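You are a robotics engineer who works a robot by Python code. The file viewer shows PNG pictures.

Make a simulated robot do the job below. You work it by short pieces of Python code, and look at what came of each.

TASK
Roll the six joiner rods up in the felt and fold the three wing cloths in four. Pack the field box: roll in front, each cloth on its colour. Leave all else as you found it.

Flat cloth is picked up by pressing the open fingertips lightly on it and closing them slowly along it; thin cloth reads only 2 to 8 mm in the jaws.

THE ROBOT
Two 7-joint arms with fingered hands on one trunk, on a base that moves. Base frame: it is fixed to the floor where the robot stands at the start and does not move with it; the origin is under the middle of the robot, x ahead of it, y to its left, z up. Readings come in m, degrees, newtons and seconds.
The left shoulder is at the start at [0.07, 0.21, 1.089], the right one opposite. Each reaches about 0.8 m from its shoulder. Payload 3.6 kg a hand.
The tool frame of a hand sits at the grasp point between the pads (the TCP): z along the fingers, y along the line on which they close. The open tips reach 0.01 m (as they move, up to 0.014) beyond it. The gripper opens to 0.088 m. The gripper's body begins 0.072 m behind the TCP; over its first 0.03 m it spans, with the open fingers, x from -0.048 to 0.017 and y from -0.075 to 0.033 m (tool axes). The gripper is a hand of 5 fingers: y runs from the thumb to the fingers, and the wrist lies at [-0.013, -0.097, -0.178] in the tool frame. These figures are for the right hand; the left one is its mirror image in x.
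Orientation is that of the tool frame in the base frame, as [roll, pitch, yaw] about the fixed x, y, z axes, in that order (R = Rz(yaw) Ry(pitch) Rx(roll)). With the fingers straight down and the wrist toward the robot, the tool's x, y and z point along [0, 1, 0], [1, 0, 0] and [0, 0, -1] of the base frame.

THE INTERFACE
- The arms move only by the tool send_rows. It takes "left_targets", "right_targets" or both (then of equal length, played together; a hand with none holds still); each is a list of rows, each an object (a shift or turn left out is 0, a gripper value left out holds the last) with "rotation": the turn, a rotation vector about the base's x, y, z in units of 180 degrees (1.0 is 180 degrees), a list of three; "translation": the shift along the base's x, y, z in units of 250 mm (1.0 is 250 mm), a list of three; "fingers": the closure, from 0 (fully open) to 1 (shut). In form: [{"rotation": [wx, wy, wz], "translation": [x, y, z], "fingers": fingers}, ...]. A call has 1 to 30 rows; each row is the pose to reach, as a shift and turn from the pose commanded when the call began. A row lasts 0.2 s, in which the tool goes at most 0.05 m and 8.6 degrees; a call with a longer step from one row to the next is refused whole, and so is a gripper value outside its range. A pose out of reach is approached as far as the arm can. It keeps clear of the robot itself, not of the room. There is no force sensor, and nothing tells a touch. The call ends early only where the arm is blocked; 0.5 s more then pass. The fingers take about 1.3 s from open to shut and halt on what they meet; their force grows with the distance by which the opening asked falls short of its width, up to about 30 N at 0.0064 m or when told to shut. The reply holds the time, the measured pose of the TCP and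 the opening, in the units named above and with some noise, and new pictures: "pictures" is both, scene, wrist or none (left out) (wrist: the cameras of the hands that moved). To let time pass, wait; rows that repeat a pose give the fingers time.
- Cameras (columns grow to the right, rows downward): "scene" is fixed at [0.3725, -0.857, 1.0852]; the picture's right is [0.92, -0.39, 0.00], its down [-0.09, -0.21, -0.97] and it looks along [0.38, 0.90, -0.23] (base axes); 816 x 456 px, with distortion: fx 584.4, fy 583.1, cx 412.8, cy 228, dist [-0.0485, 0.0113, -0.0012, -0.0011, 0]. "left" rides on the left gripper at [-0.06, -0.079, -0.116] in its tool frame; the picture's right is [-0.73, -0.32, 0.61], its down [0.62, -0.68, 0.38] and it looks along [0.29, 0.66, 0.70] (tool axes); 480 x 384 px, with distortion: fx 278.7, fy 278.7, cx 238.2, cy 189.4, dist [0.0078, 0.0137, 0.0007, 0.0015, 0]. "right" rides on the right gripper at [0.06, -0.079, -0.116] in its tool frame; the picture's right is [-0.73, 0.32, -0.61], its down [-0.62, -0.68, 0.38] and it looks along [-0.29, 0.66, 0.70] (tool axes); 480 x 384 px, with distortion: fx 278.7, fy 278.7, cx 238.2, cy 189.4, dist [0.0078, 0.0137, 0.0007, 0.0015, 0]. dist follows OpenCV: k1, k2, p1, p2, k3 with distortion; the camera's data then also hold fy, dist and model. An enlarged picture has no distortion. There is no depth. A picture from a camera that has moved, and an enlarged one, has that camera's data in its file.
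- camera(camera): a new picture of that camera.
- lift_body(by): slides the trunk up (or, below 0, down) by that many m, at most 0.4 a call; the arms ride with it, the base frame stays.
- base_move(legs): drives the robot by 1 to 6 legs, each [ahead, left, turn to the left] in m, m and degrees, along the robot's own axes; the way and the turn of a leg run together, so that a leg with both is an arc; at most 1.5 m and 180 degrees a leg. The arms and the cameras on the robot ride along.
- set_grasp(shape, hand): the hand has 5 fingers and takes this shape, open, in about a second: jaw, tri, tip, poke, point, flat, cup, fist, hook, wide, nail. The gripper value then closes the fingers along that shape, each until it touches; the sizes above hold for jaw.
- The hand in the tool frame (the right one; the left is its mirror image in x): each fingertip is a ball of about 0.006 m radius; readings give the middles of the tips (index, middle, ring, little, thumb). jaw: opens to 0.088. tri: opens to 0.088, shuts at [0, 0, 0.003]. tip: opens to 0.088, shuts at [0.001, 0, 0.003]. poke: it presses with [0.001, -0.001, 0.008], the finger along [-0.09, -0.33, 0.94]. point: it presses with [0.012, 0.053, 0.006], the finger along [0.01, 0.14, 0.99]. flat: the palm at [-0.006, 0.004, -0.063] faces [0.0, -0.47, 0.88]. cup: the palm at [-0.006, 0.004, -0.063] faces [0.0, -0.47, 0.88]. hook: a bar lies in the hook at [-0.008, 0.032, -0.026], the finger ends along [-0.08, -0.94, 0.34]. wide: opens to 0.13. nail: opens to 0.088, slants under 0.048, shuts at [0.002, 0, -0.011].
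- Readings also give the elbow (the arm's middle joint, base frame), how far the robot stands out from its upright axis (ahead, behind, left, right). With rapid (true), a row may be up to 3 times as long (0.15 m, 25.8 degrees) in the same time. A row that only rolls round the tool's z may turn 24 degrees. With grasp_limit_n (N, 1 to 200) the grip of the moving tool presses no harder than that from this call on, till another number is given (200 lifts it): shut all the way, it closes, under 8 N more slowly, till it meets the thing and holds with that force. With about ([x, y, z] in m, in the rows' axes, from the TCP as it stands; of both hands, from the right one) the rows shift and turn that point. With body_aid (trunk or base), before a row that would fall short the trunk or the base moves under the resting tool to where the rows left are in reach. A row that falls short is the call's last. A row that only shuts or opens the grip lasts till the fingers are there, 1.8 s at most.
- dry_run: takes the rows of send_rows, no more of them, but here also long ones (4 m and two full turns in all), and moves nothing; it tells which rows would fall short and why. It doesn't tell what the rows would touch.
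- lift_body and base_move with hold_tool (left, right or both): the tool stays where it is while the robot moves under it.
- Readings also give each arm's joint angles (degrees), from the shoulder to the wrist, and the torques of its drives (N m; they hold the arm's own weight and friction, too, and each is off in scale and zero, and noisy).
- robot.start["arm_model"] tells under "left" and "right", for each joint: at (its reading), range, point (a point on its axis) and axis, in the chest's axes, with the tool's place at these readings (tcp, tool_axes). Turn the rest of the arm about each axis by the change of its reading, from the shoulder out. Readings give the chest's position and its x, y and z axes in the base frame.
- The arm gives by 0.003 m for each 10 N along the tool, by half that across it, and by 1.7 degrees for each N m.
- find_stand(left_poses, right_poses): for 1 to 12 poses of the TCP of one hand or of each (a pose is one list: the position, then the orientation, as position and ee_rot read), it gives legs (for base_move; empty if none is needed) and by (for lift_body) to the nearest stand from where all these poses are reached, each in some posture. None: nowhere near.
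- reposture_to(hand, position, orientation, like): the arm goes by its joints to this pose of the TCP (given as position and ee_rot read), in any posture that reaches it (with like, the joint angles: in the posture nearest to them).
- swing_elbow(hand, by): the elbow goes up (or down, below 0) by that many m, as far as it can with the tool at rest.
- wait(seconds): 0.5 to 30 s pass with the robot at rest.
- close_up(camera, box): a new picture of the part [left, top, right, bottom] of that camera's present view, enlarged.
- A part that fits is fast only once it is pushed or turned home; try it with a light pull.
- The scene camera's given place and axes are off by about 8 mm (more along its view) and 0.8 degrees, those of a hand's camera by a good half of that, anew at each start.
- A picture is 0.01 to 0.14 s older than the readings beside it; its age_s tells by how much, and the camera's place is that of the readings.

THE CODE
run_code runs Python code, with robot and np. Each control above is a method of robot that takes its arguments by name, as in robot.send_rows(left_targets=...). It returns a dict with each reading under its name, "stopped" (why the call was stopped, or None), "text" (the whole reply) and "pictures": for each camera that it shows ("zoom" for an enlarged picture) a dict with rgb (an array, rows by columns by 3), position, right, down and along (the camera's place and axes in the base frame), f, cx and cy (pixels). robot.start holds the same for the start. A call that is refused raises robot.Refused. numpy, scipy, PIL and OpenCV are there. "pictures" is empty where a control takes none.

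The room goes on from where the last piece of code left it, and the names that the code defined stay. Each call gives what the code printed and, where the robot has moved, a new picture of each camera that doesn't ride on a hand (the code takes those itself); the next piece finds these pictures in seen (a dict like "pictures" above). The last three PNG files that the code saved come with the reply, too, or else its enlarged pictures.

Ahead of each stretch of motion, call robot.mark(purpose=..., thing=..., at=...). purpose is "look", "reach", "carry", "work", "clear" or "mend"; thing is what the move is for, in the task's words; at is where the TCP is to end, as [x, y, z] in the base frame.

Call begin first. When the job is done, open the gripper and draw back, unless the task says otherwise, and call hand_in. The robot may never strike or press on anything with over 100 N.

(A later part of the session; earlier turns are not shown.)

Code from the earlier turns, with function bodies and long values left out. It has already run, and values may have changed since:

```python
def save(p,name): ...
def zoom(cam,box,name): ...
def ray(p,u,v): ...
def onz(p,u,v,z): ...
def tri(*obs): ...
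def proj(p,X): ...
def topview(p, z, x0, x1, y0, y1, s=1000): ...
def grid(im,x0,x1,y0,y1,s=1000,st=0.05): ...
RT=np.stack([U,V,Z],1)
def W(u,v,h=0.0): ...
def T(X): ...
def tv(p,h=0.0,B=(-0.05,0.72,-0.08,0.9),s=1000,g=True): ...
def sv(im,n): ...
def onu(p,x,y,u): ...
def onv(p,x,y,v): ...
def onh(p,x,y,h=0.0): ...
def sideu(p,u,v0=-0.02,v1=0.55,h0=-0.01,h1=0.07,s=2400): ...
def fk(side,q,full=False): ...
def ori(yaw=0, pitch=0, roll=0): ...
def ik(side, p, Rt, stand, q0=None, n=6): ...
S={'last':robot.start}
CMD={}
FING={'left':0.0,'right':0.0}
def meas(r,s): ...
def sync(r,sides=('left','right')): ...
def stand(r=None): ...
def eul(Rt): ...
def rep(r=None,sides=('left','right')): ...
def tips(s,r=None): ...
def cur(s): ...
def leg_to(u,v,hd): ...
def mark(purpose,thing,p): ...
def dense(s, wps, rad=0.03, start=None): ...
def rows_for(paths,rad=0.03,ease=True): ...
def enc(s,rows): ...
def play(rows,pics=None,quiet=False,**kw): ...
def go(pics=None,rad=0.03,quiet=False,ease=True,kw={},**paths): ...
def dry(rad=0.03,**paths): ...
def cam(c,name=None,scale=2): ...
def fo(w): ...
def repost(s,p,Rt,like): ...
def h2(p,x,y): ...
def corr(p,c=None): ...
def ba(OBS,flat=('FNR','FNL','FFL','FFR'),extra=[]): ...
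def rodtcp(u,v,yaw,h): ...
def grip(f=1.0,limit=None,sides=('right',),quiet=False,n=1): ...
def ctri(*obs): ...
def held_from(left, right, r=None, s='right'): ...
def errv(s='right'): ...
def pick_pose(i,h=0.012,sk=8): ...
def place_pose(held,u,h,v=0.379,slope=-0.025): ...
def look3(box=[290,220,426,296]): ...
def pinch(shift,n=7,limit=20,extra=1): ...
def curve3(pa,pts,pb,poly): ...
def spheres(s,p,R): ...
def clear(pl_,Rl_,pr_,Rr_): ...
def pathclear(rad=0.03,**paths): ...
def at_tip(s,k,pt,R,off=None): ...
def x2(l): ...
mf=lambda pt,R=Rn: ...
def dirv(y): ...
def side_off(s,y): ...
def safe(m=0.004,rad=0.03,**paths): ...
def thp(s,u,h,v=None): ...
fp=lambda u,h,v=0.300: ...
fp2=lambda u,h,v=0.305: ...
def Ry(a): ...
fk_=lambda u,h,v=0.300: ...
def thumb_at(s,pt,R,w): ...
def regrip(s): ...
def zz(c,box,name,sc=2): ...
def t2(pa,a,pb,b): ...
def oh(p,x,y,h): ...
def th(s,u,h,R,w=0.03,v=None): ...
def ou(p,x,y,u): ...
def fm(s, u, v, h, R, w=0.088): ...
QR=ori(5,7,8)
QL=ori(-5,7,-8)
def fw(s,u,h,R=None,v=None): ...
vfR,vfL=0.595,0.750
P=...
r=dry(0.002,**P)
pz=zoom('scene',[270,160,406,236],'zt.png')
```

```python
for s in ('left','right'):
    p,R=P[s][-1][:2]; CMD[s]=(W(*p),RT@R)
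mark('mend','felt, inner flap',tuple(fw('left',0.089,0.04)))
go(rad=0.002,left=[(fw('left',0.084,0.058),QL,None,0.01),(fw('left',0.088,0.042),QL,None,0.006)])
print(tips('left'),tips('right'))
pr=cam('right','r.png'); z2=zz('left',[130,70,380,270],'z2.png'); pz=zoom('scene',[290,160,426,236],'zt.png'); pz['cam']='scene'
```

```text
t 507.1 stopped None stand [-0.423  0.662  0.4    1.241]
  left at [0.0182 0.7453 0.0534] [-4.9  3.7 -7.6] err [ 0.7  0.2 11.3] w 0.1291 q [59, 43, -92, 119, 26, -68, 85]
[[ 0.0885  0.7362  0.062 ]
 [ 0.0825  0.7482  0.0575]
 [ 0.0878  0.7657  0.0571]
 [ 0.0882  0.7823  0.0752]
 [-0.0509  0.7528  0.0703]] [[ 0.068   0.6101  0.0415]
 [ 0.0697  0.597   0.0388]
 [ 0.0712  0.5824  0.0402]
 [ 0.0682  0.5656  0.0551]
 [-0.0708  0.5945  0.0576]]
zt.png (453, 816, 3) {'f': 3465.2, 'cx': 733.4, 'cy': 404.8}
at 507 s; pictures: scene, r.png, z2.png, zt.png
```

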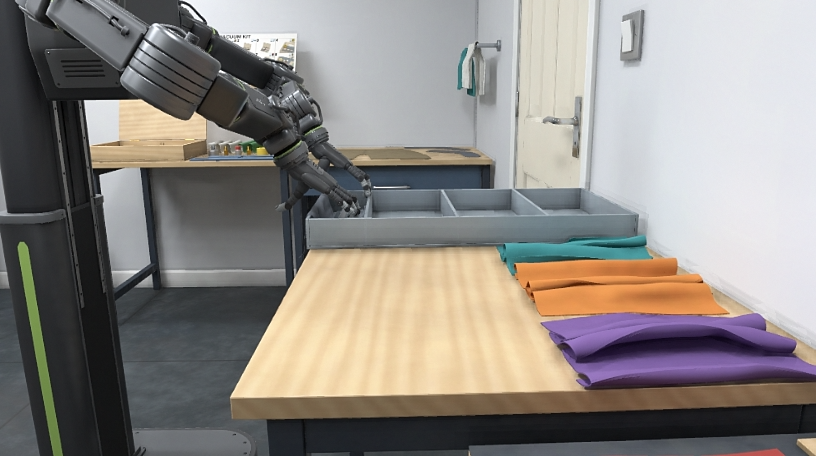

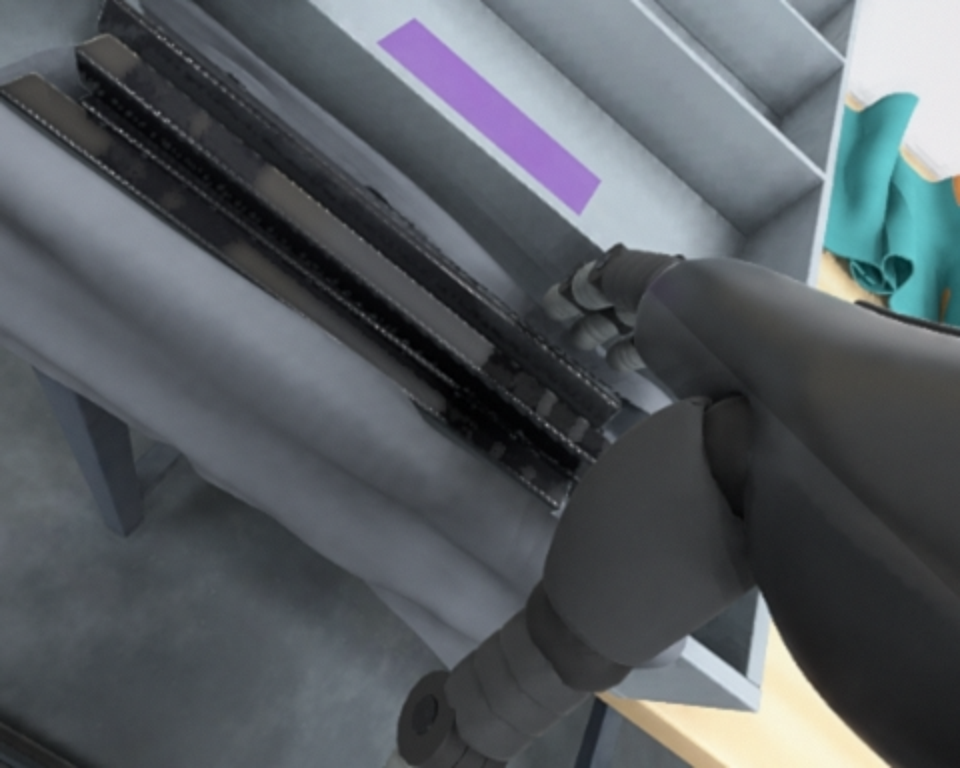

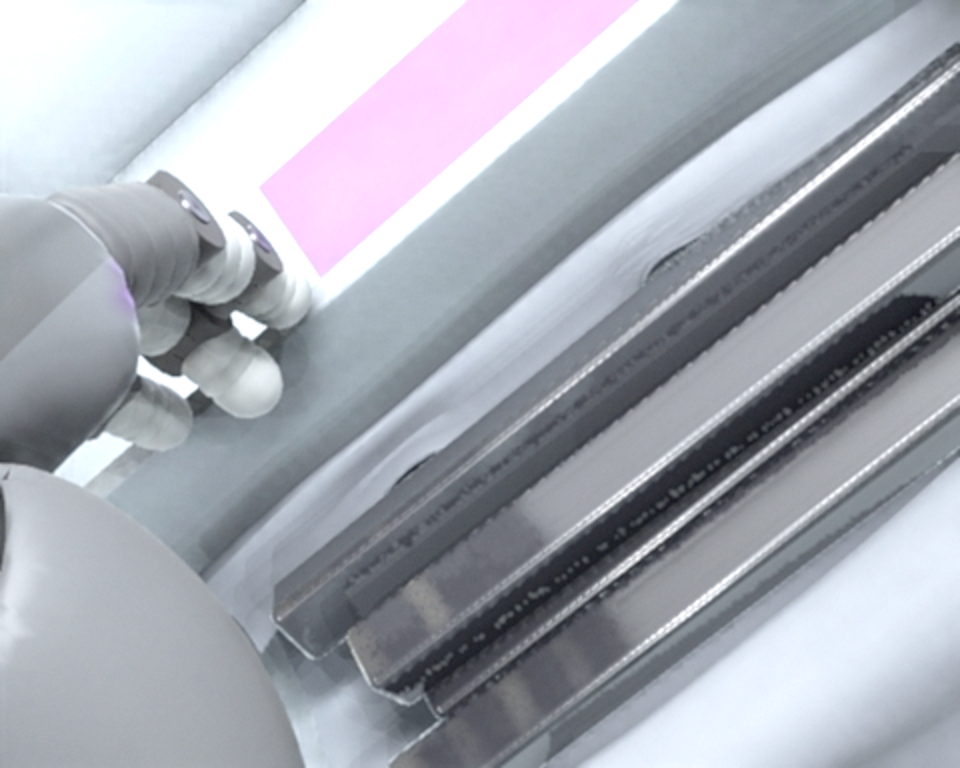

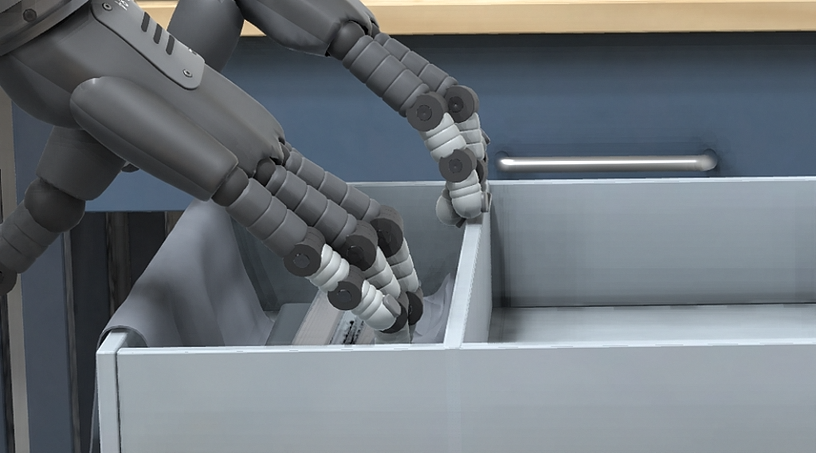

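```python
go(rad=0.002,left=[(fw('left',0.089,0.050),QL,None,0.004),(fw('left',0.101,0.051),QL,None,0.003),(fw('left',0.101,0.072),QL,None,0.007)])
print(tips('left'),tips('right'))
pr=cam('right','r.png'); z2=zz('left',[180,50,480,290],'z2.png'); pz=zoom('scene',[290,160,426,236],'zt.png'); pz['cam']='scene'
```

```text
t 509.7 stopped None stand [-0.423  0.662  0.3    1.239]
  left at [0.0288 0.7454 0.0723] [-5.1  6.7 -8. ] err [-1.6  0.4  0.2] w 0.1299 q [63, 44, -91, 118, 35, -68, 82]
[[ 0.0994  0.736   0.0771]
 [ 0.1014  0.7494  0.0731]
 [ 0.1025  0.7634  0.0739]
 [ 0.1     0.7822  0.0903]
 [-0.0393  0.7533  0.0929]] [[ 0.0722  0.61    0.041 ]
 [ 0.074   0.597   0.0383]
 [ 0.0754  0.5824  0.0397]
 [ 0.0724  0.5656  0.0546]
 [-0.0666  0.5945  0.0571]]
zt.png (453, 816, 3) {'f': 3465.2, 'cx': 733.4, 'cy': 404.8}
at 510 s; pictures: scene, r.png, z2.png, zt.png
```

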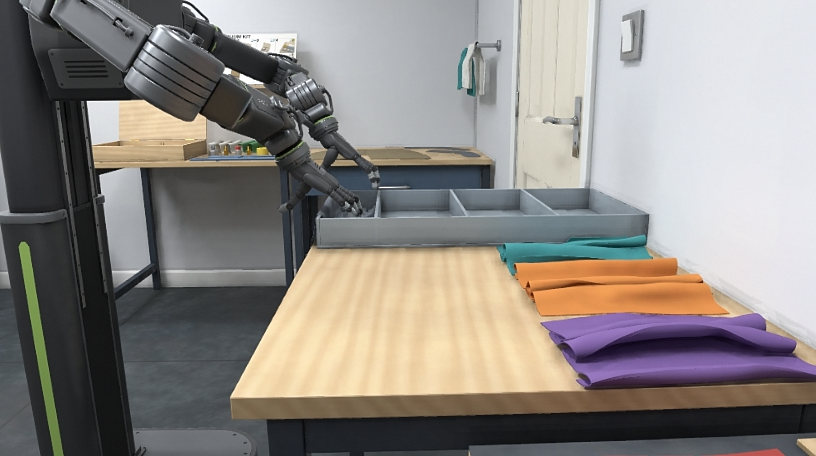

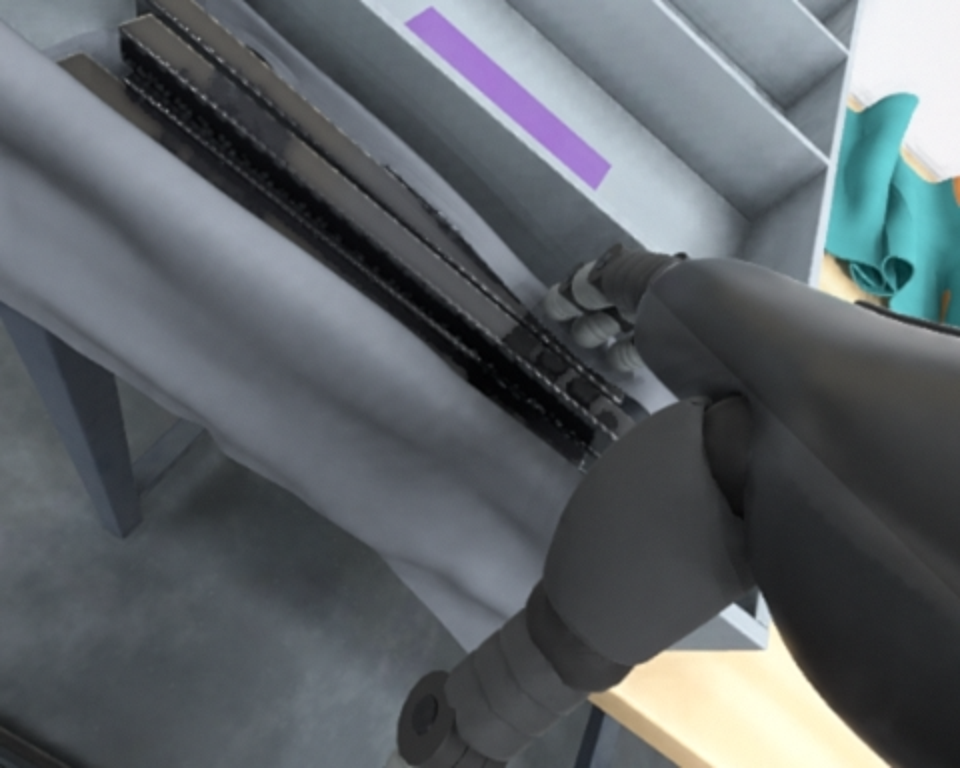

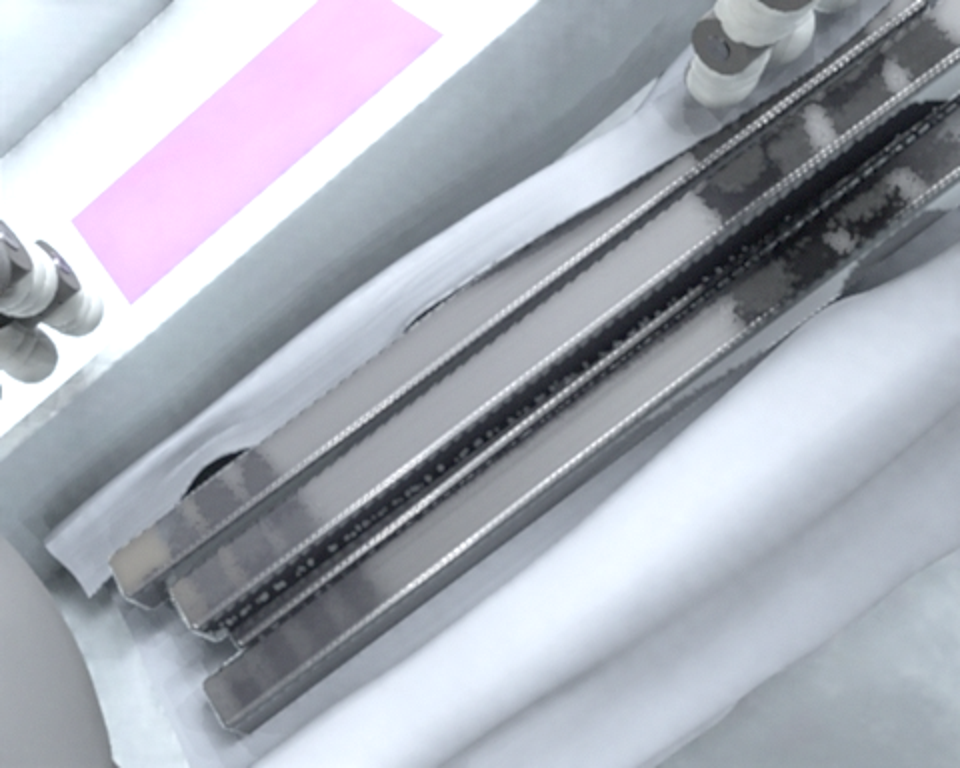

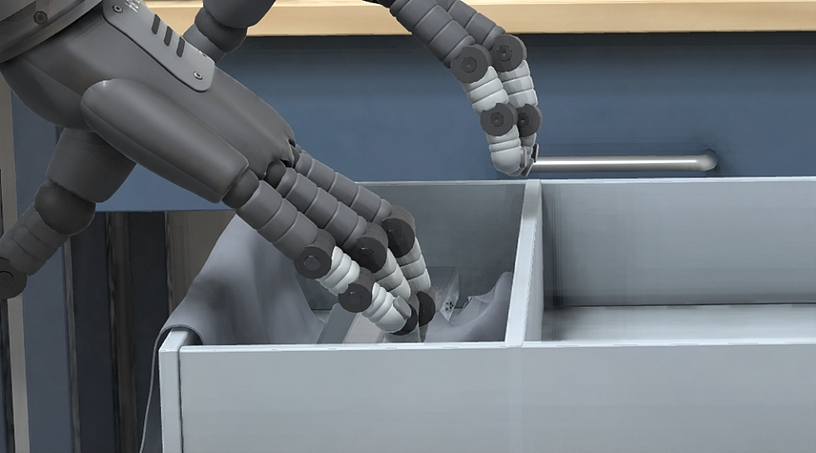

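```python
print('rim near',oh(z2,10,480,.052),oh(z2,300,215,.052),oh(z2,540,5,.052),oh(pr,360,5,.052),oh(pr,610,235,.052))
print('top far',oh(z2,110,565,.031),oh(z2,130,598,.031),oh(z2,400,338,.031),oh(z2,690,172,.031),oh(z2,925,5,.031),oh(pr,620,400,.031))
print('top2 near',oh(z2,192,630,.031),oh(z2,600,320,.031),oh(z2,955,60,.031))
print('b1 near',oh(z2,228,725,.019),oh(z2,600,440,.019),oh(z2,950,180,.019),' b2 near',oh(z2,243,643,.019),oh(z2,720,300,.019))
print('fold',[oh(z2,*xy,.022) for xy in [(48,545),(200,410),(420,245),(640,110)]])
print('edge',[oh(z2,*xy,.03) for xy in [(90,597),(215,457),(410,325),(560,220),(720,130),(860,25)]])
print('front rim', oh(pr,765,625,.052), oh(pr,715,615,.052))
```

```text
rim near [0.1039 0.7768 0.052 ] [0.1092 0.6866 0.052 ] [0.1112 0.6197 0.052 ] [0.1082 0.7206 0.052 ] [0.1042 0.6094 0.052 ]
top far [0.0815 0.7721 0.031 ] [0.0709 0.7714 0.031 ] [0.0805 0.6865 0.031 ] [0.068  0.6211 0.031 ] [0.0649 0.5697 0.031 ] [0.0668 0.5711 0.031 ]
top2 near [0.0547 0.7621 0.031 ] [0.0539 0.6554 0.031 ] [0.0516 0.5771 0.031 ]
b1 near [0.0372 0.7691 0.019 ] [0.0384 0.67   0.019 ] [0.0381 0.5895 0.019 ]  b2 near [0.0504 0.7567 0.019 ] [0.0469 0.6332 0.019 ]
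fold [array([0.1046, 0.7881, 0.022 ]), array([0.1074, 0.7344, 0.022 ]), array([0.104 , 0.6665, 0.022 ]), array([0.0942, 0.611 , 0.022 ])]
edge [array([0.0786, 0.7806, 0.03  ]), array([0.0875, 0.7367, 0.03  ]), array([0.0823, 0.6828, 0.03  ]), array([0.0792, 0.6444, 0.03  ]), array([0.072 , 0.6101, 0.03  ]), array([0.071 , 0.5779, 0.03  ])]
front rim [0.0161 0.5158 0.052 ] [0.0086 0.5326 0.052 ]
at 510 s; pictures: none, as the robot has not moved
```

```python
QR=ori(5,5,8); QL=ori(-5,5,-8)
P=dict(right=[(fw('right',0.075,0.047),QR,None,0.004),(fw('right',0.092,0.046),QR,None,0.007),(fw('right',0.097,0.040),QR,None,0.005),(fw('right',0.097,0.0205),QR,None,0.004),(fw('right',0.090,0.020),QR,None,0.003)],
       left=[(fw('left',0.0915,0.066),QL,None,0.006),(fw('left',0.0915,0.042),QL,None,0.007),(fw('left',0.0955,0.034),QL,None,0.004),(fw('left',0.0955,0.019),QL,None,0.004),(fw('left',0.090,0.0185),QL,None,0.003)])
safe(rad=0.002,**P)
r=dry(0.002,**P); assert 'every row' in r['text'], r['text']
mark('work','felt, inner flap',tuple(P['right'][-1][0]))
go(rad=0.002,**P)
print(tips('left'),tips('right'))
z1=zz('right',[0,0,350,280],'z1.png'); z2=zz('left',[130,0,480,280],'z2.png'); pz=zoom('scene',[290,160,426,236],'zt.png'); pz['cam']='scene'
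```

```text
clear 0.013
16 rows: every row is in reach
left fingertips at the last pose, as now bent (base frame): [[0.761, 0.29, 0.845], [0.768, 0.302, 0.842], [0.774, 0.315, 0.843], [0.778, 0.333, 0.859], [0.638, 0.358, 0.857]]
right fingertips at the last pose, as now bent (base frame): [[0.713, 0.175, 0.843], [0.709, 0.162, 0.84], [0.705, 0.147, 0.841], [0.696, 0.133, 0.856], [0.577, 0.211, 0.855]]
t 513.5 stopped None stand [-0.423  0.662  0.3    1.239]
  right at [0.018  0.6027 0.0159] [5.  5.1 7.9] err [ 0.3  2.5 -0.5] w 0.1296 q [59, 38, -97, 113, 23, -65, 90]
  left at [0.0209 0.7453 0.0167] [-5.   4.8 -7.9] err [1.4 0.2 0.6] w 0.1299 q [57, 42, -94, 114, 24, -63, 86]
[[ 0.0913  0.7361  0.024 ]
 [ 0.0944  0.7492  0.0208]
 [ 0.096   0.7637  0.023 ]
 [ 0.0913  0.7823  0.037 ]
 [-0.0479  0.753   0.0349]] [[ 0.0882  0.6129  0.0232]
 [ 0.0901  0.5983  0.0189]
 [ 0.0915  0.5837  0.0204]
 [ 0.0881  0.5669  0.0353]
 [-0.0509  0.5958  0.0342]]
zt.png (453, 816, 3) {'f': 3465.2, 'cx': 733.4, 'cy': 404.8}
at 514 s; pictures: scene, z1.png, z2.png, zt.png
```

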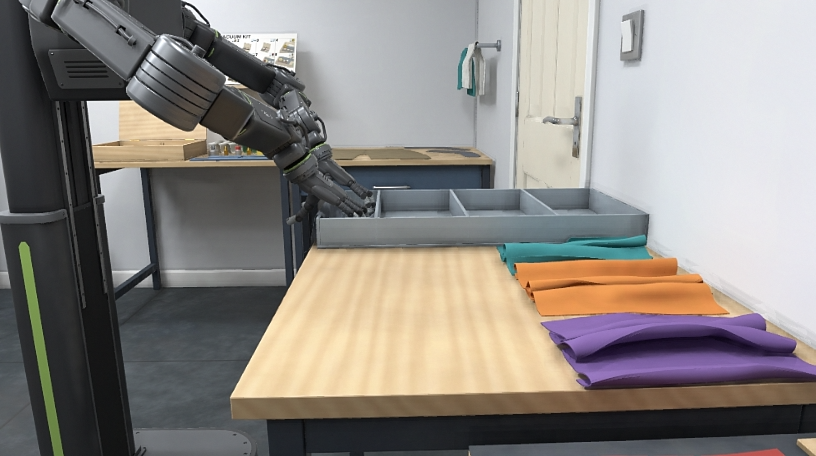

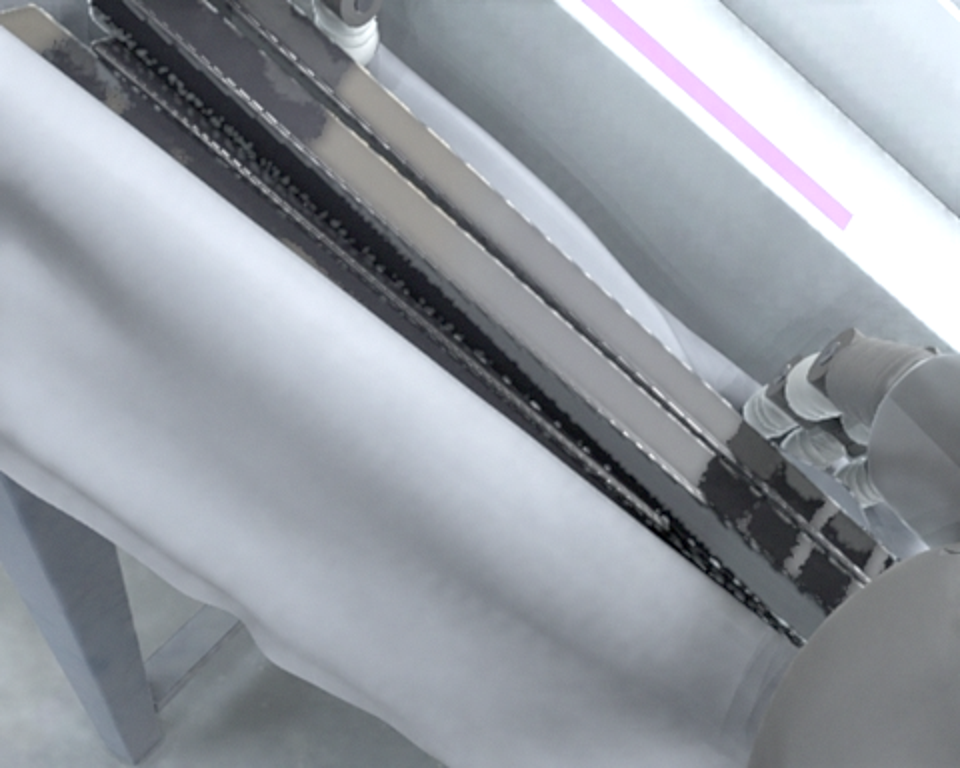

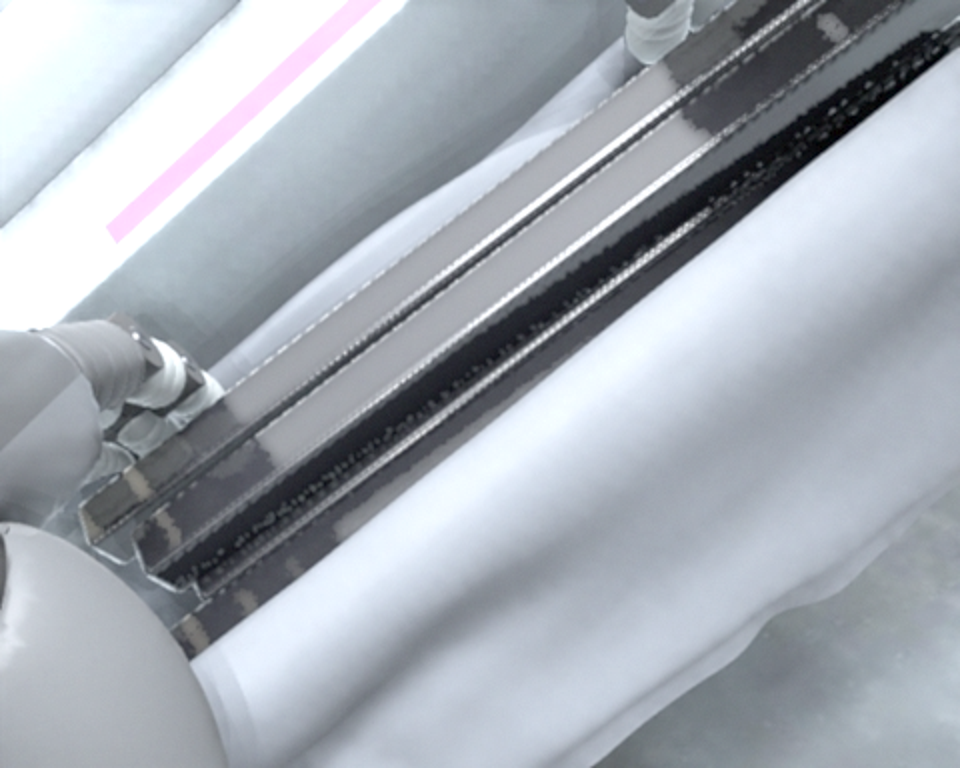

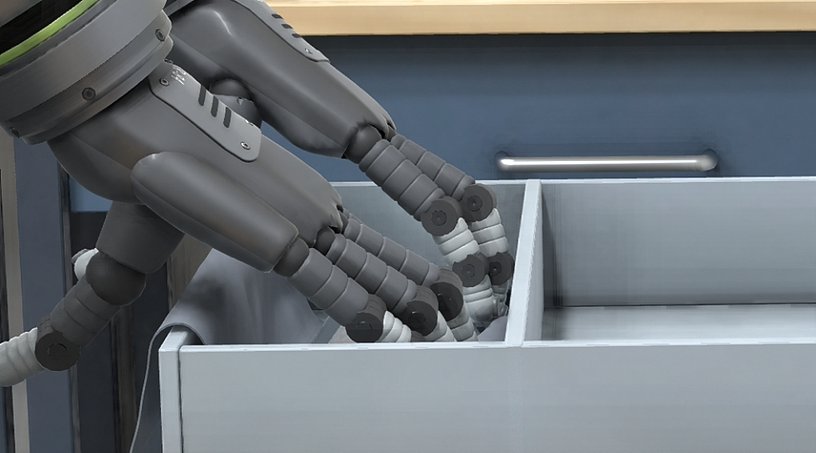

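```python
QR=ori(5,8,8); QL=ori(-5,8,-8)
P=dict(right=[(fw('right',0.068,0.0215),QR,None,0.0035)],left=[(fw('left',0.067,0.0205),QL,None,0.0035)])
safe(rad=0.002,**P)
r=dry(0.002,**P); assert 'every row' in r['text'], r['text']
go(rad=0.002,**P)
print(tips('left'),tips('right'))
z1=zz('right',[0,0,350,280],'z1.png'); z2=zz('left',[130,0,480,280],'z2.png'); pz=zoom('scene',[290,160,426,236],'zt.png'); pz['cam']='scene'
```

```text
clear 0.012
8 rows: every row is in reach
left fingertips at the last pose, as now bent (base frame): [[0.74, 0.299, 0.847], [0.747, 0.31, 0.844], [0.754, 0.323, 0.846], [0.758, 0.341, 0.861], [0.617, 0.366, 0.866]]
right fingertips at the last pose, as now bent (base frame): [[0.692, 0.183, 0.845], [0.689, 0.17, 0.841], [0.685, 0.155, 0.842], [0.676, 0.141, 0.858], [0.557, 0.219, 0.864]]
t 516.0 stopped None stand [-0.423  0.662  0.3    1.239]
  right at [-0.0044  0.6017  0.0211] [4.9 7.3 8.2] err [ 0.   1.5 -0.6] w 0.1295 q [59, 39, -98, 117, 25, -68, 91]
  left at [-0.003   0.7461  0.0216] [-5.   7.8 -8.2] err [ 0.5  1.1 -0.2] w 0.1299 q [56, 44, -94, 118, 26, -66, 86]
[[ 0.0685  0.7365  0.0251]
 [ 0.0693  0.7504  0.0226]
 [ 0.0723  0.7645  0.0239]
 [ 0.0684  0.7831  0.0381]
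 [-0.0708  0.7539  0.0435]] [[ 0.0649  0.6114  0.023 ]
 [ 0.0686  0.5974  0.0232]
 [ 0.0704  0.5833  0.0222]
 [ 0.0665  0.5658  0.0376]
 [-0.0725  0.5949  0.0421]]
zt.png (453, 816, 3) {'f': 3465.2, 'cx': 733.4, 'cy': 404.8}
at 517 s; pictures: scene, z1.png, z2.png, zt.png
```

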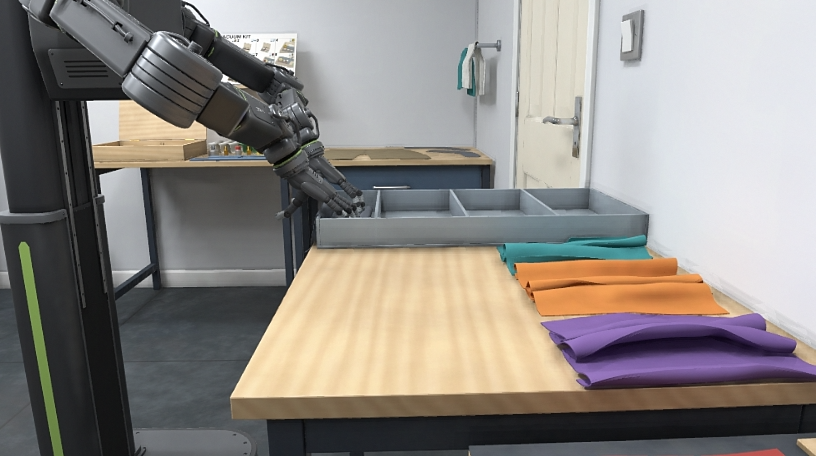

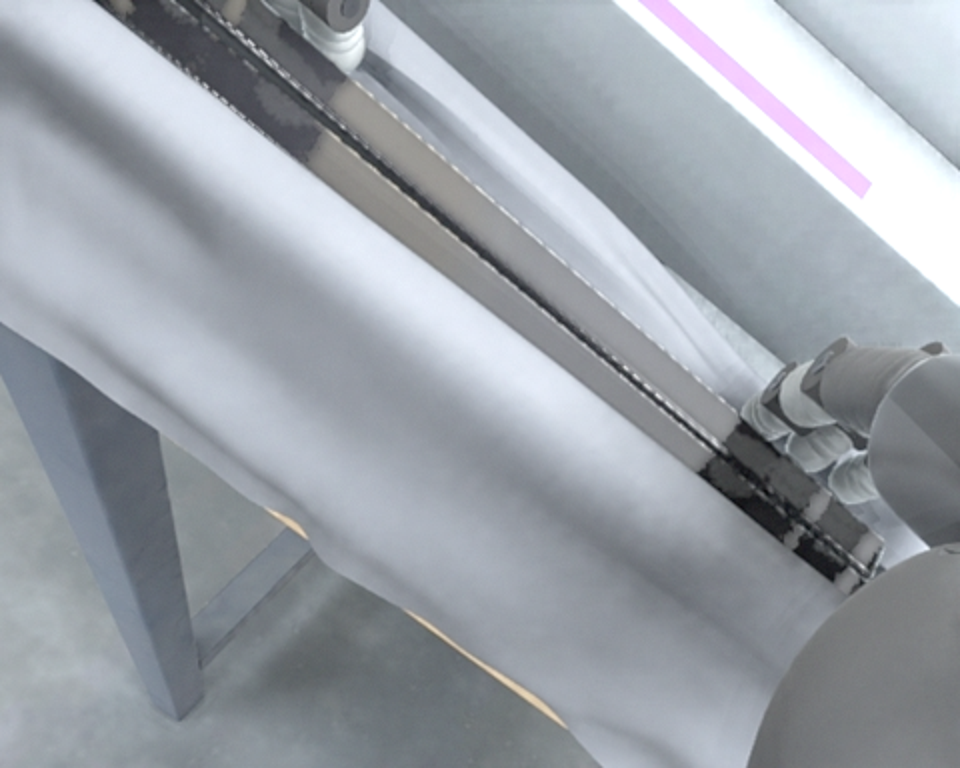

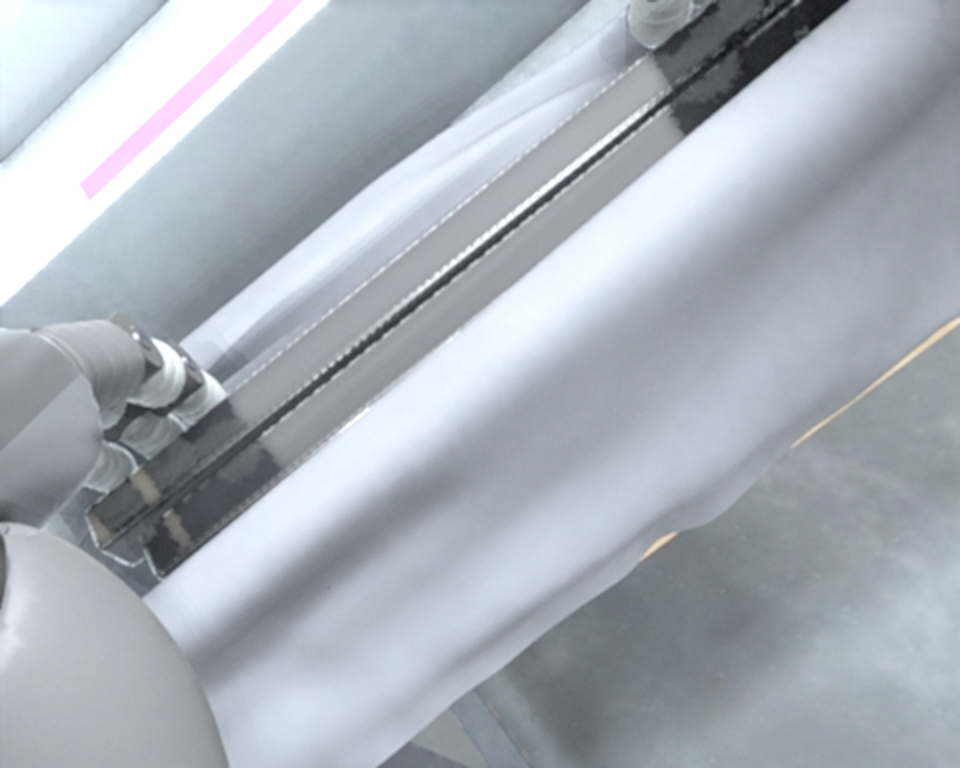

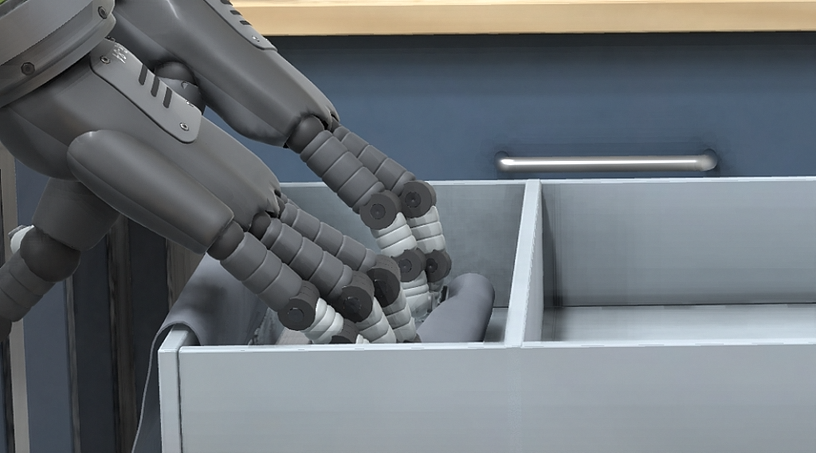

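```python
QR=ori(5,6,8); QL=ori(-5,6,-8)
P=dict(right=[(fw('right',0.063,0.027),QR,None,0.003),(fw('right',0.058,0.0345),QR,None,0.003),(fw('right',0.053,0.038),QR,None,0.003)],
       left=[(fw('left',0.0625,0.026),QL,None,0.003),(fw('left',0.0575,0.0335),QL,None,0.003),(fw('left',0.0525,0.037),QL,None,0.003)])
safe(rad=0.002,**P)
r=dry(0.002,**P); assert 'every row' in r['text'], r['text']
go(rad=0.002,**P)
print(tips('left'),tips('right'))
z1=zz('right',[0,0,350,280],'z1.png'); z2=zz('left',[130,0,480,280],'z2.png'); pz=zoom('scene',[290,160,426,236],'zt.png'); pz['cam']='scene'
```

```text
clear 0.012
8 rows: every row is in reach
left fingertips at the last pose, as now bent (base frame): [[0.727, 0.304, 0.864], [0.733, 0.316, 0.86], [0.741, 0.328, 0.862], [0.744, 0.347, 0.878], [0.603, 0.372, 0.878]]
right fingertips at the last pose, as now bent (base frame): [[0.678, 0.189, 0.861], [0.676, 0.175, 0.859], [0.671, 0.162, 0.86], [0.662, 0.147, 0.874], [0.543, 0.225, 0.876]]
t 518.5 stopped None stand [-0.423  0.662  0.3    1.239]
  right at [-0.0199  0.6025  0.0337] [5.  6.1 8.1] err [-0.5  2.3 -2. ] w 0.1298 q [59, 40, -98, 122, 23, -71, 93]
  left at [-0.0163  0.7466  0.037 ] [-4.9  5.8 -8.1] err [1.7 1.6 1.1] w 0.1299 q [56, 45, -94, 124, 23, -69, 88]
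[[ 0.055   0.7371  0.043 ]
 [ 0.0559  0.7512  0.0396]
 [ 0.0588  0.7651  0.0419]
 [ 0.0544  0.7837  0.0559]
 [-0.0848  0.7543  0.0565]] [[ 0.05    0.6119  0.0396]
 [ 0.0507  0.5982  0.0352]
 [ 0.0545  0.583   0.0376]
 [ 0.0506  0.5666  0.0516]
 [-0.0884  0.5956  0.0533]]
zt.png (453, 816, 3) {'f': 3465.2, 'cx': 733.4, 'cy': 404.8}
at 519 s; pictures: scene, z1.png, z2.png, zt.png
```

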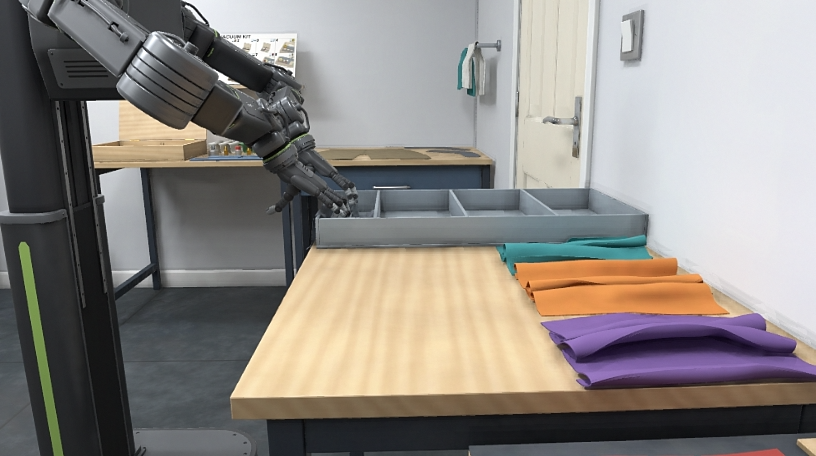

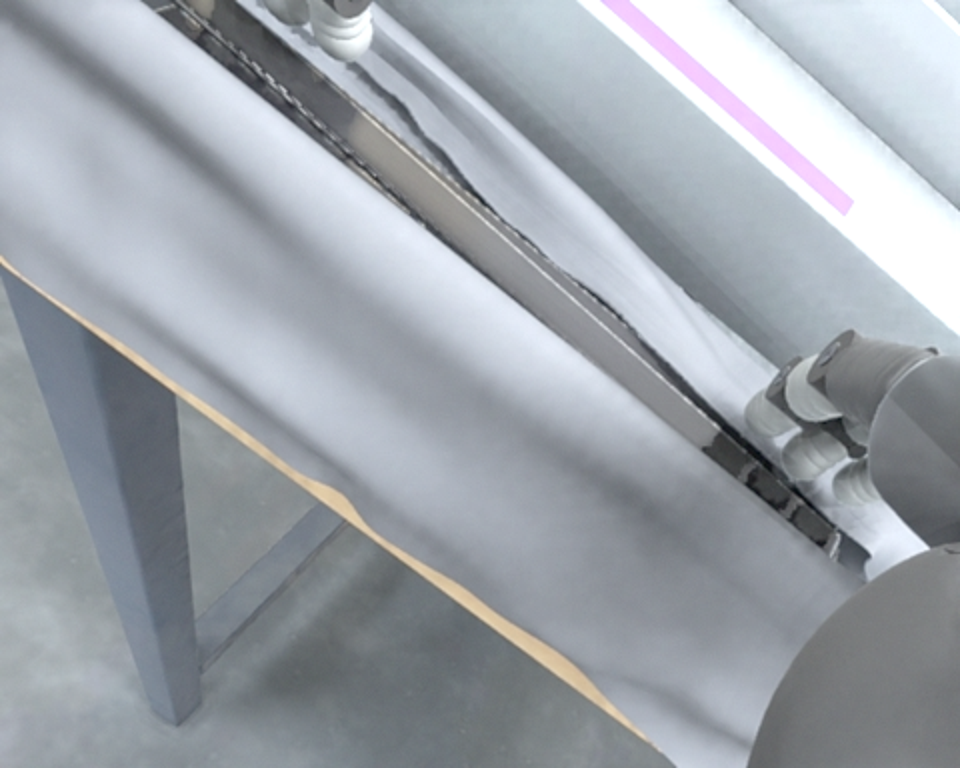

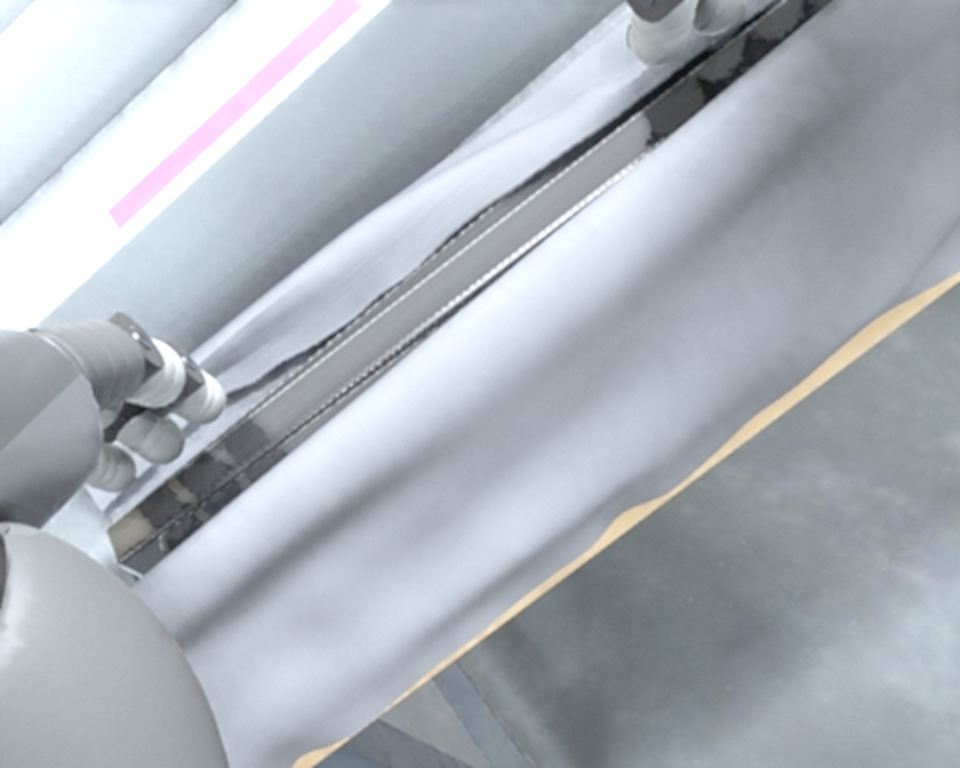

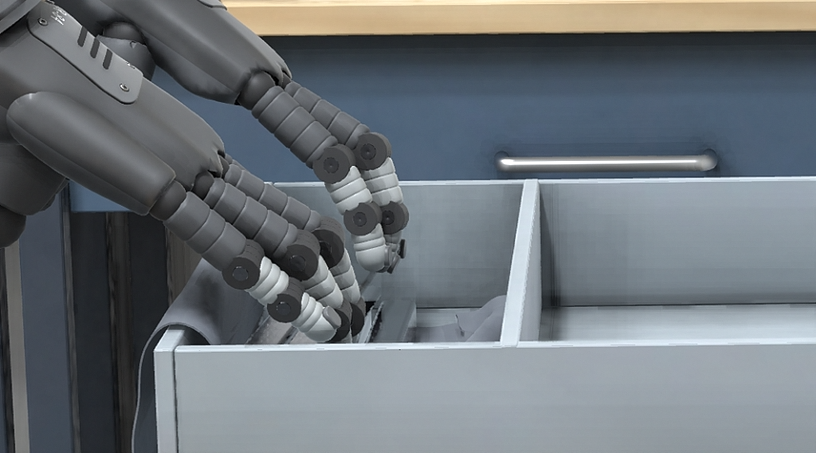

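```python
R1=ori(6,4,8); L1=ori(-6,4,-8)
P=dict(right=[(fw('right',0.06,0.07),QR,None,0.015),((0.075,0.600,0.085),R1,None,0.025)],
       left=[(fw('left',0.06,0.07),QL,None,0.015),((0.075,0.745,0.085),L1,None,0.025)])
safe(rad=0.01,**P)
mark('reach','felt, inner flap',(0.075,0.600,0.085))
go(rad=0.01,**P)
for s in ('right','left'):
    r=robot.set_grasp(shape='jaw',hand=s); S['last']=r
z1=zz('right',[0,100,350,380],'z1.png'); z2=zz('left',[130,100,480,380],'z2.png'); pz=zoom('scene',[290,160,426,236],'zt.png'); pz['cam']='scene'
```

```text
clear 0.013
t 520.8 stopped None stand [-0.423  0.662  0.3    1.239]
  right at [0.0726 0.602  0.0839] [5.8 4.1 8.2] err [-2.4  2.  -1.1] w 0.1297 q [68, 38, -92, 111, 36, -65, 81]
  left at [0.0755 0.7456 0.0849] [-5.9  4.1 -7.8] err [ 0.5  0.6 -0.1] w 0.1299 q [65, 42, -88, 112, 37, -65, 77]
zt.png (453, 816, 3) {'f': 3465.2, 'cx': 733.4, 'cy': 404.8}
at 523 s; pictures: scene, z1.png, z2.png, zt.png
```

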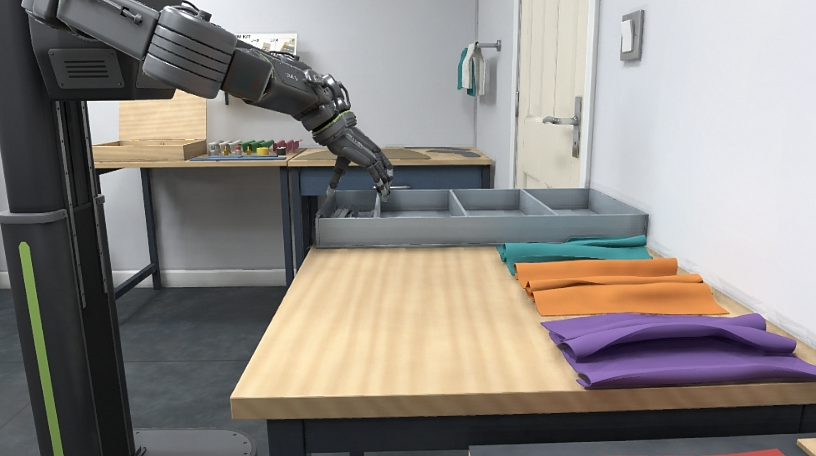

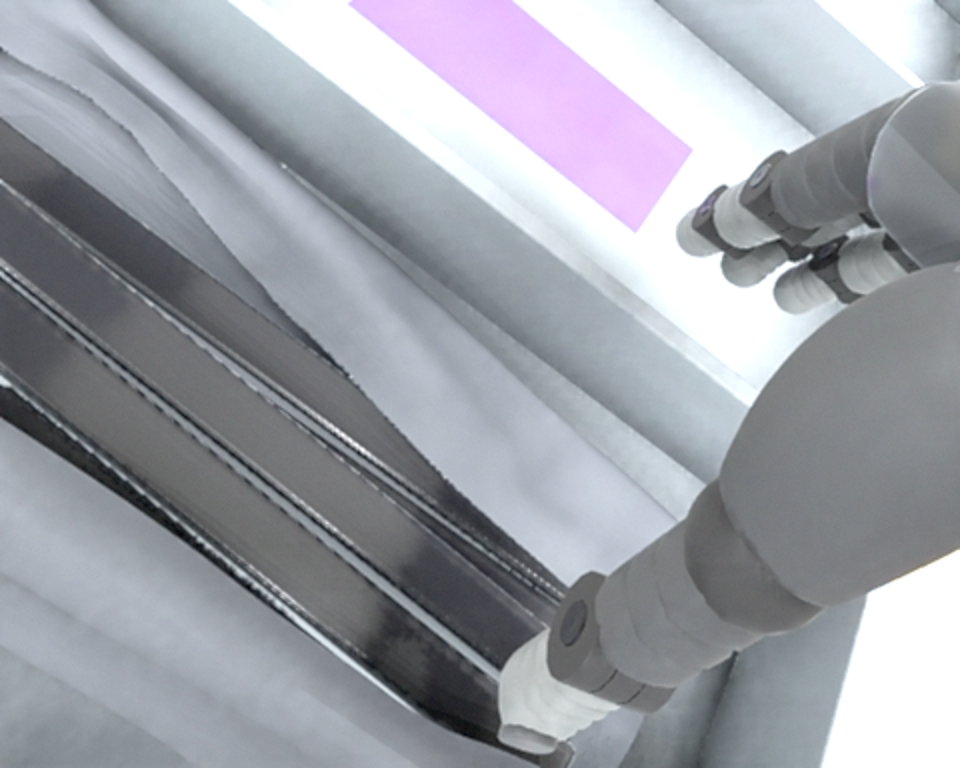

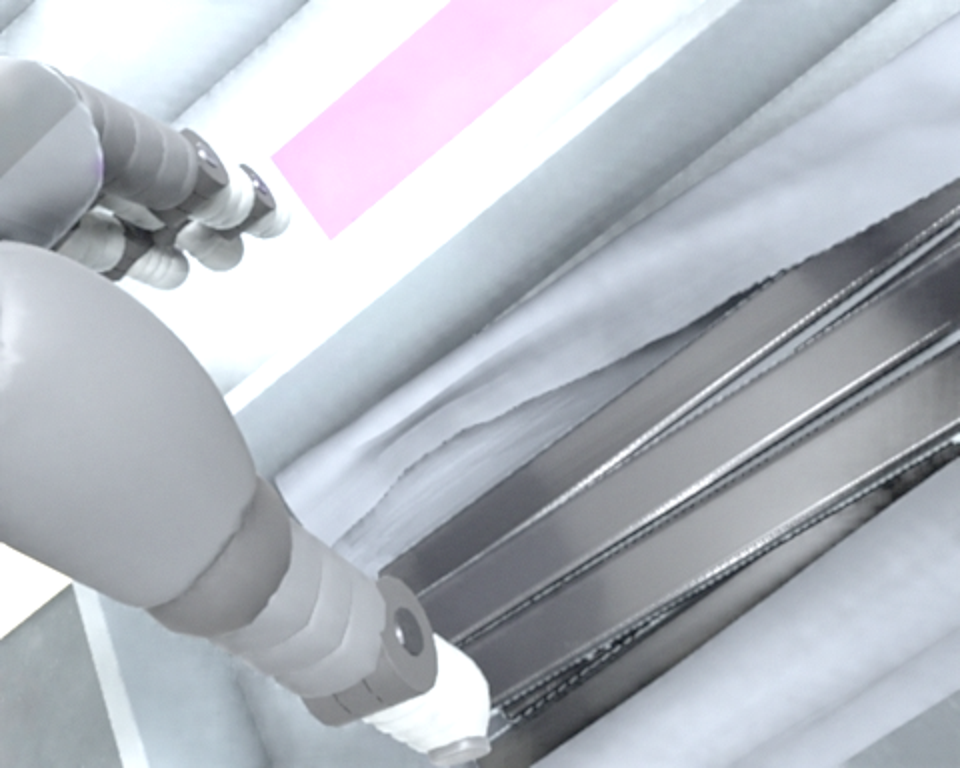

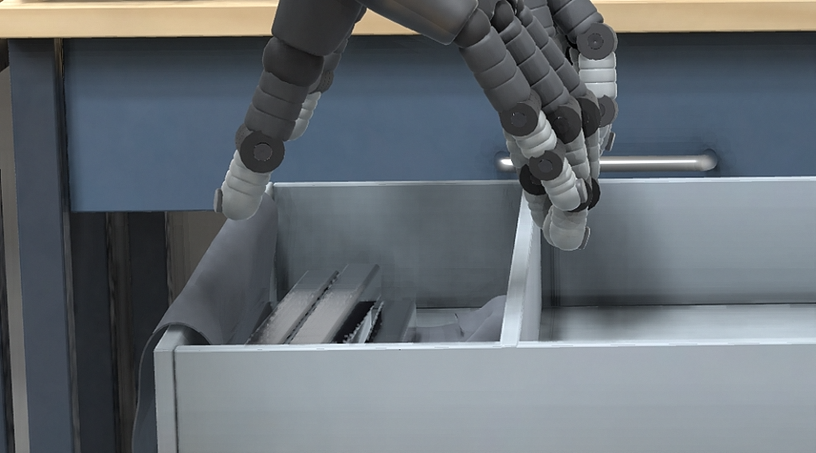

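```python
print('rim',oh(z1,235,5,.052),oh(z1,745,420,.052),oh(z2,238,415,.052),oh(z2,740,5,.052))
print('floor line',oh(z1,400,265,.005),oh(z1,700,480,.005),oh(z2,890,5,.005))
print('R edge h.021',[oh(z1,*xy,.021)[:2] for xy in [(330,355),(440,470),(560,580)]])
print('R fold h.013',[oh(z1,*xy,.013)[:2] for xy in [(280,165),(420,290),(560,410),(670,520)]])
print('L edge h.011',[oh(z2,*xy,.011)[:2] for xy in [(340,545),(400,480),(460,435),(600,370),(720,305)]])
print('L fold h.013',[oh(z2,*xy,.013)[:2] for xy in [(275,478),(400,390),(520,300),(700,175)]])
print('b4 far',oh(z2,380,570,.019),oh(z2,700,340,.019),' b4 near',oh(z2,600,470,.019),oh(z2,950,210,.019),oh(z1,550,590,.019))
print('top far',oh(z2,430,595,.031),oh(z2,700,415,.031),oh(z2,950,245,.031),oh(z1,545,625,.031))
print('top2 near',oh(z2,495,710,.031),oh(z2,950,430,.031),oh(z1,430,715,.031))
print(tips('right'))
```

```text
rim [0.1073 0.7283 0.052 ] [0.1052 0.57   0.052 ] [0.1051 0.7748 0.052 ] [0.1066 0.6229 0.052 ]
floor line [0.1036 0.6657 0.005 ] [0.1081 0.5551 0.005 ] [0.1071 0.577  0.005 ]
R edge h.021 [array([0.0659, 0.6607]), array([0.0596, 0.6228]), array([0.0555, 0.5831])]
R fold h.013 [array([0.1014, 0.7063]), array([0.0974, 0.656 ]), array([0.0945, 0.6049]), array([0.0884, 0.5613])]
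L edge h.011 [array([0.0783, 0.7811]), array([0.0826, 0.7574]), array([0.0824, 0.737 ]), array([0.0739, 0.6981]), array([0.069 , 0.6661])]
L fold h.013 [array([0.1049, 0.7886]), array([0.1025, 0.7434]), array([0.1017, 0.7017]), array([0.0982, 0.6452])]
b4 far [0.0642 0.772  0.019 ] [0.0628 0.6769 0.019 ]  b4 near [0.0527 0.7138 0.019 ] [0.0534 0.6203 0.019 ] [0.0528 0.5835 0.019 ]
top far [0.0496 0.7607 0.031 ] [0.0469 0.6902 0.031 ] [0.0451 0.6318 0.031 ] [0.0431 0.584  0.031 ]
top2 near [0.0246 0.7609 0.031 ] [0.0199 0.6595 0.031 ] [0.0169 0.596  0.031 ]
[[0.1189 0.6127 0.0777]
 [0.1229 0.5989 0.0765]
 [0.1253 0.584  0.0771]
 [0.1256 0.5699 0.0905]
 [0.0219 0.5975 0.0865]]
at 523 s; pictures: none, as the robot has not moved
```

```python
vL=0.738
LA=ori(-8,-4,-6)
P=dict(left=[(th('left',0.0745,0.05,LA,0.055),LA,fo(0.055),0.015),(th('left',0.0745,0.016,LA,0.055),LA,None,0.008),(th('left',0.0745,0.0098,LA,0.055),LA,None,0.003),(th('left',0.094,0.0102,LA,0.055),LA,None,0.003)],
       right=[((0.07,0.585,0.085),R1,fo(0.045),0.01)])
safe(rad=0.001,**P)
r=dry(0.001,**P); assert 'every row' in r['text'], r['text']
mark('work','felt, inner flap',tuple(P['left'][-1][0]))
go(rad=0.001,**P)
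print(tips('left'))
z1=zz('right',[0,60,300,300],'z1.png'); z2=zz('left',[150,150,440,382],'z2.png'); pz=zoom('scene',[290,160,426,236],'zt.png'); pz['cam']='scene'
```

```text
clear 0.016
17 rows: every row is in reach
left fingertips at the last pose, as now bent (base frame): [[0.835, 0.246, 0.84], [0.843, 0.257, 0.838], [0.853, 0.268, 0.84], [0.856, 0.283, 0.856], [0.751, 0.3, 0.833]]
right fingertips at the last pose, as now bent (base frame): [[0.733, 0.151, 0.899], [0.732, 0.137, 0.897], [0.729, 0.123, 0.898], [0.724, 0.109, 0.912], [0.638, 0.173, 0.907]]
t 526.6 stopped None stand [-0.423  0.662  0.3    1.239]
  left at [0.125  0.7335 0.017 ] [-7.8 -3.8 -6. ] err [-1.9 -0.2  1.2] w 0.0574 q [59, 34, -91, 95, 22, -52, 78]
  right at [0.07   0.5862 0.0834] [5.9 3.9 8.2] err [ 0.   1.2 -1.6] w 0.0453 q [68, 41, -93, 113, 36, -64, 81]
[[0.1582 0.7237 0.0164]
 [0.16   0.7381 0.0154]
 [0.1628 0.7512 0.0172]
 [0.1651 0.7654 0.0257]
 [0.0916 0.7377 0.0116]]
zt.png (453, 816, 3) {'f': 3465.2, 'cx': 733.4, 'cy': 404.8}
at 527 s; pictures: scene, z1.png, z2.png, zt.png
```

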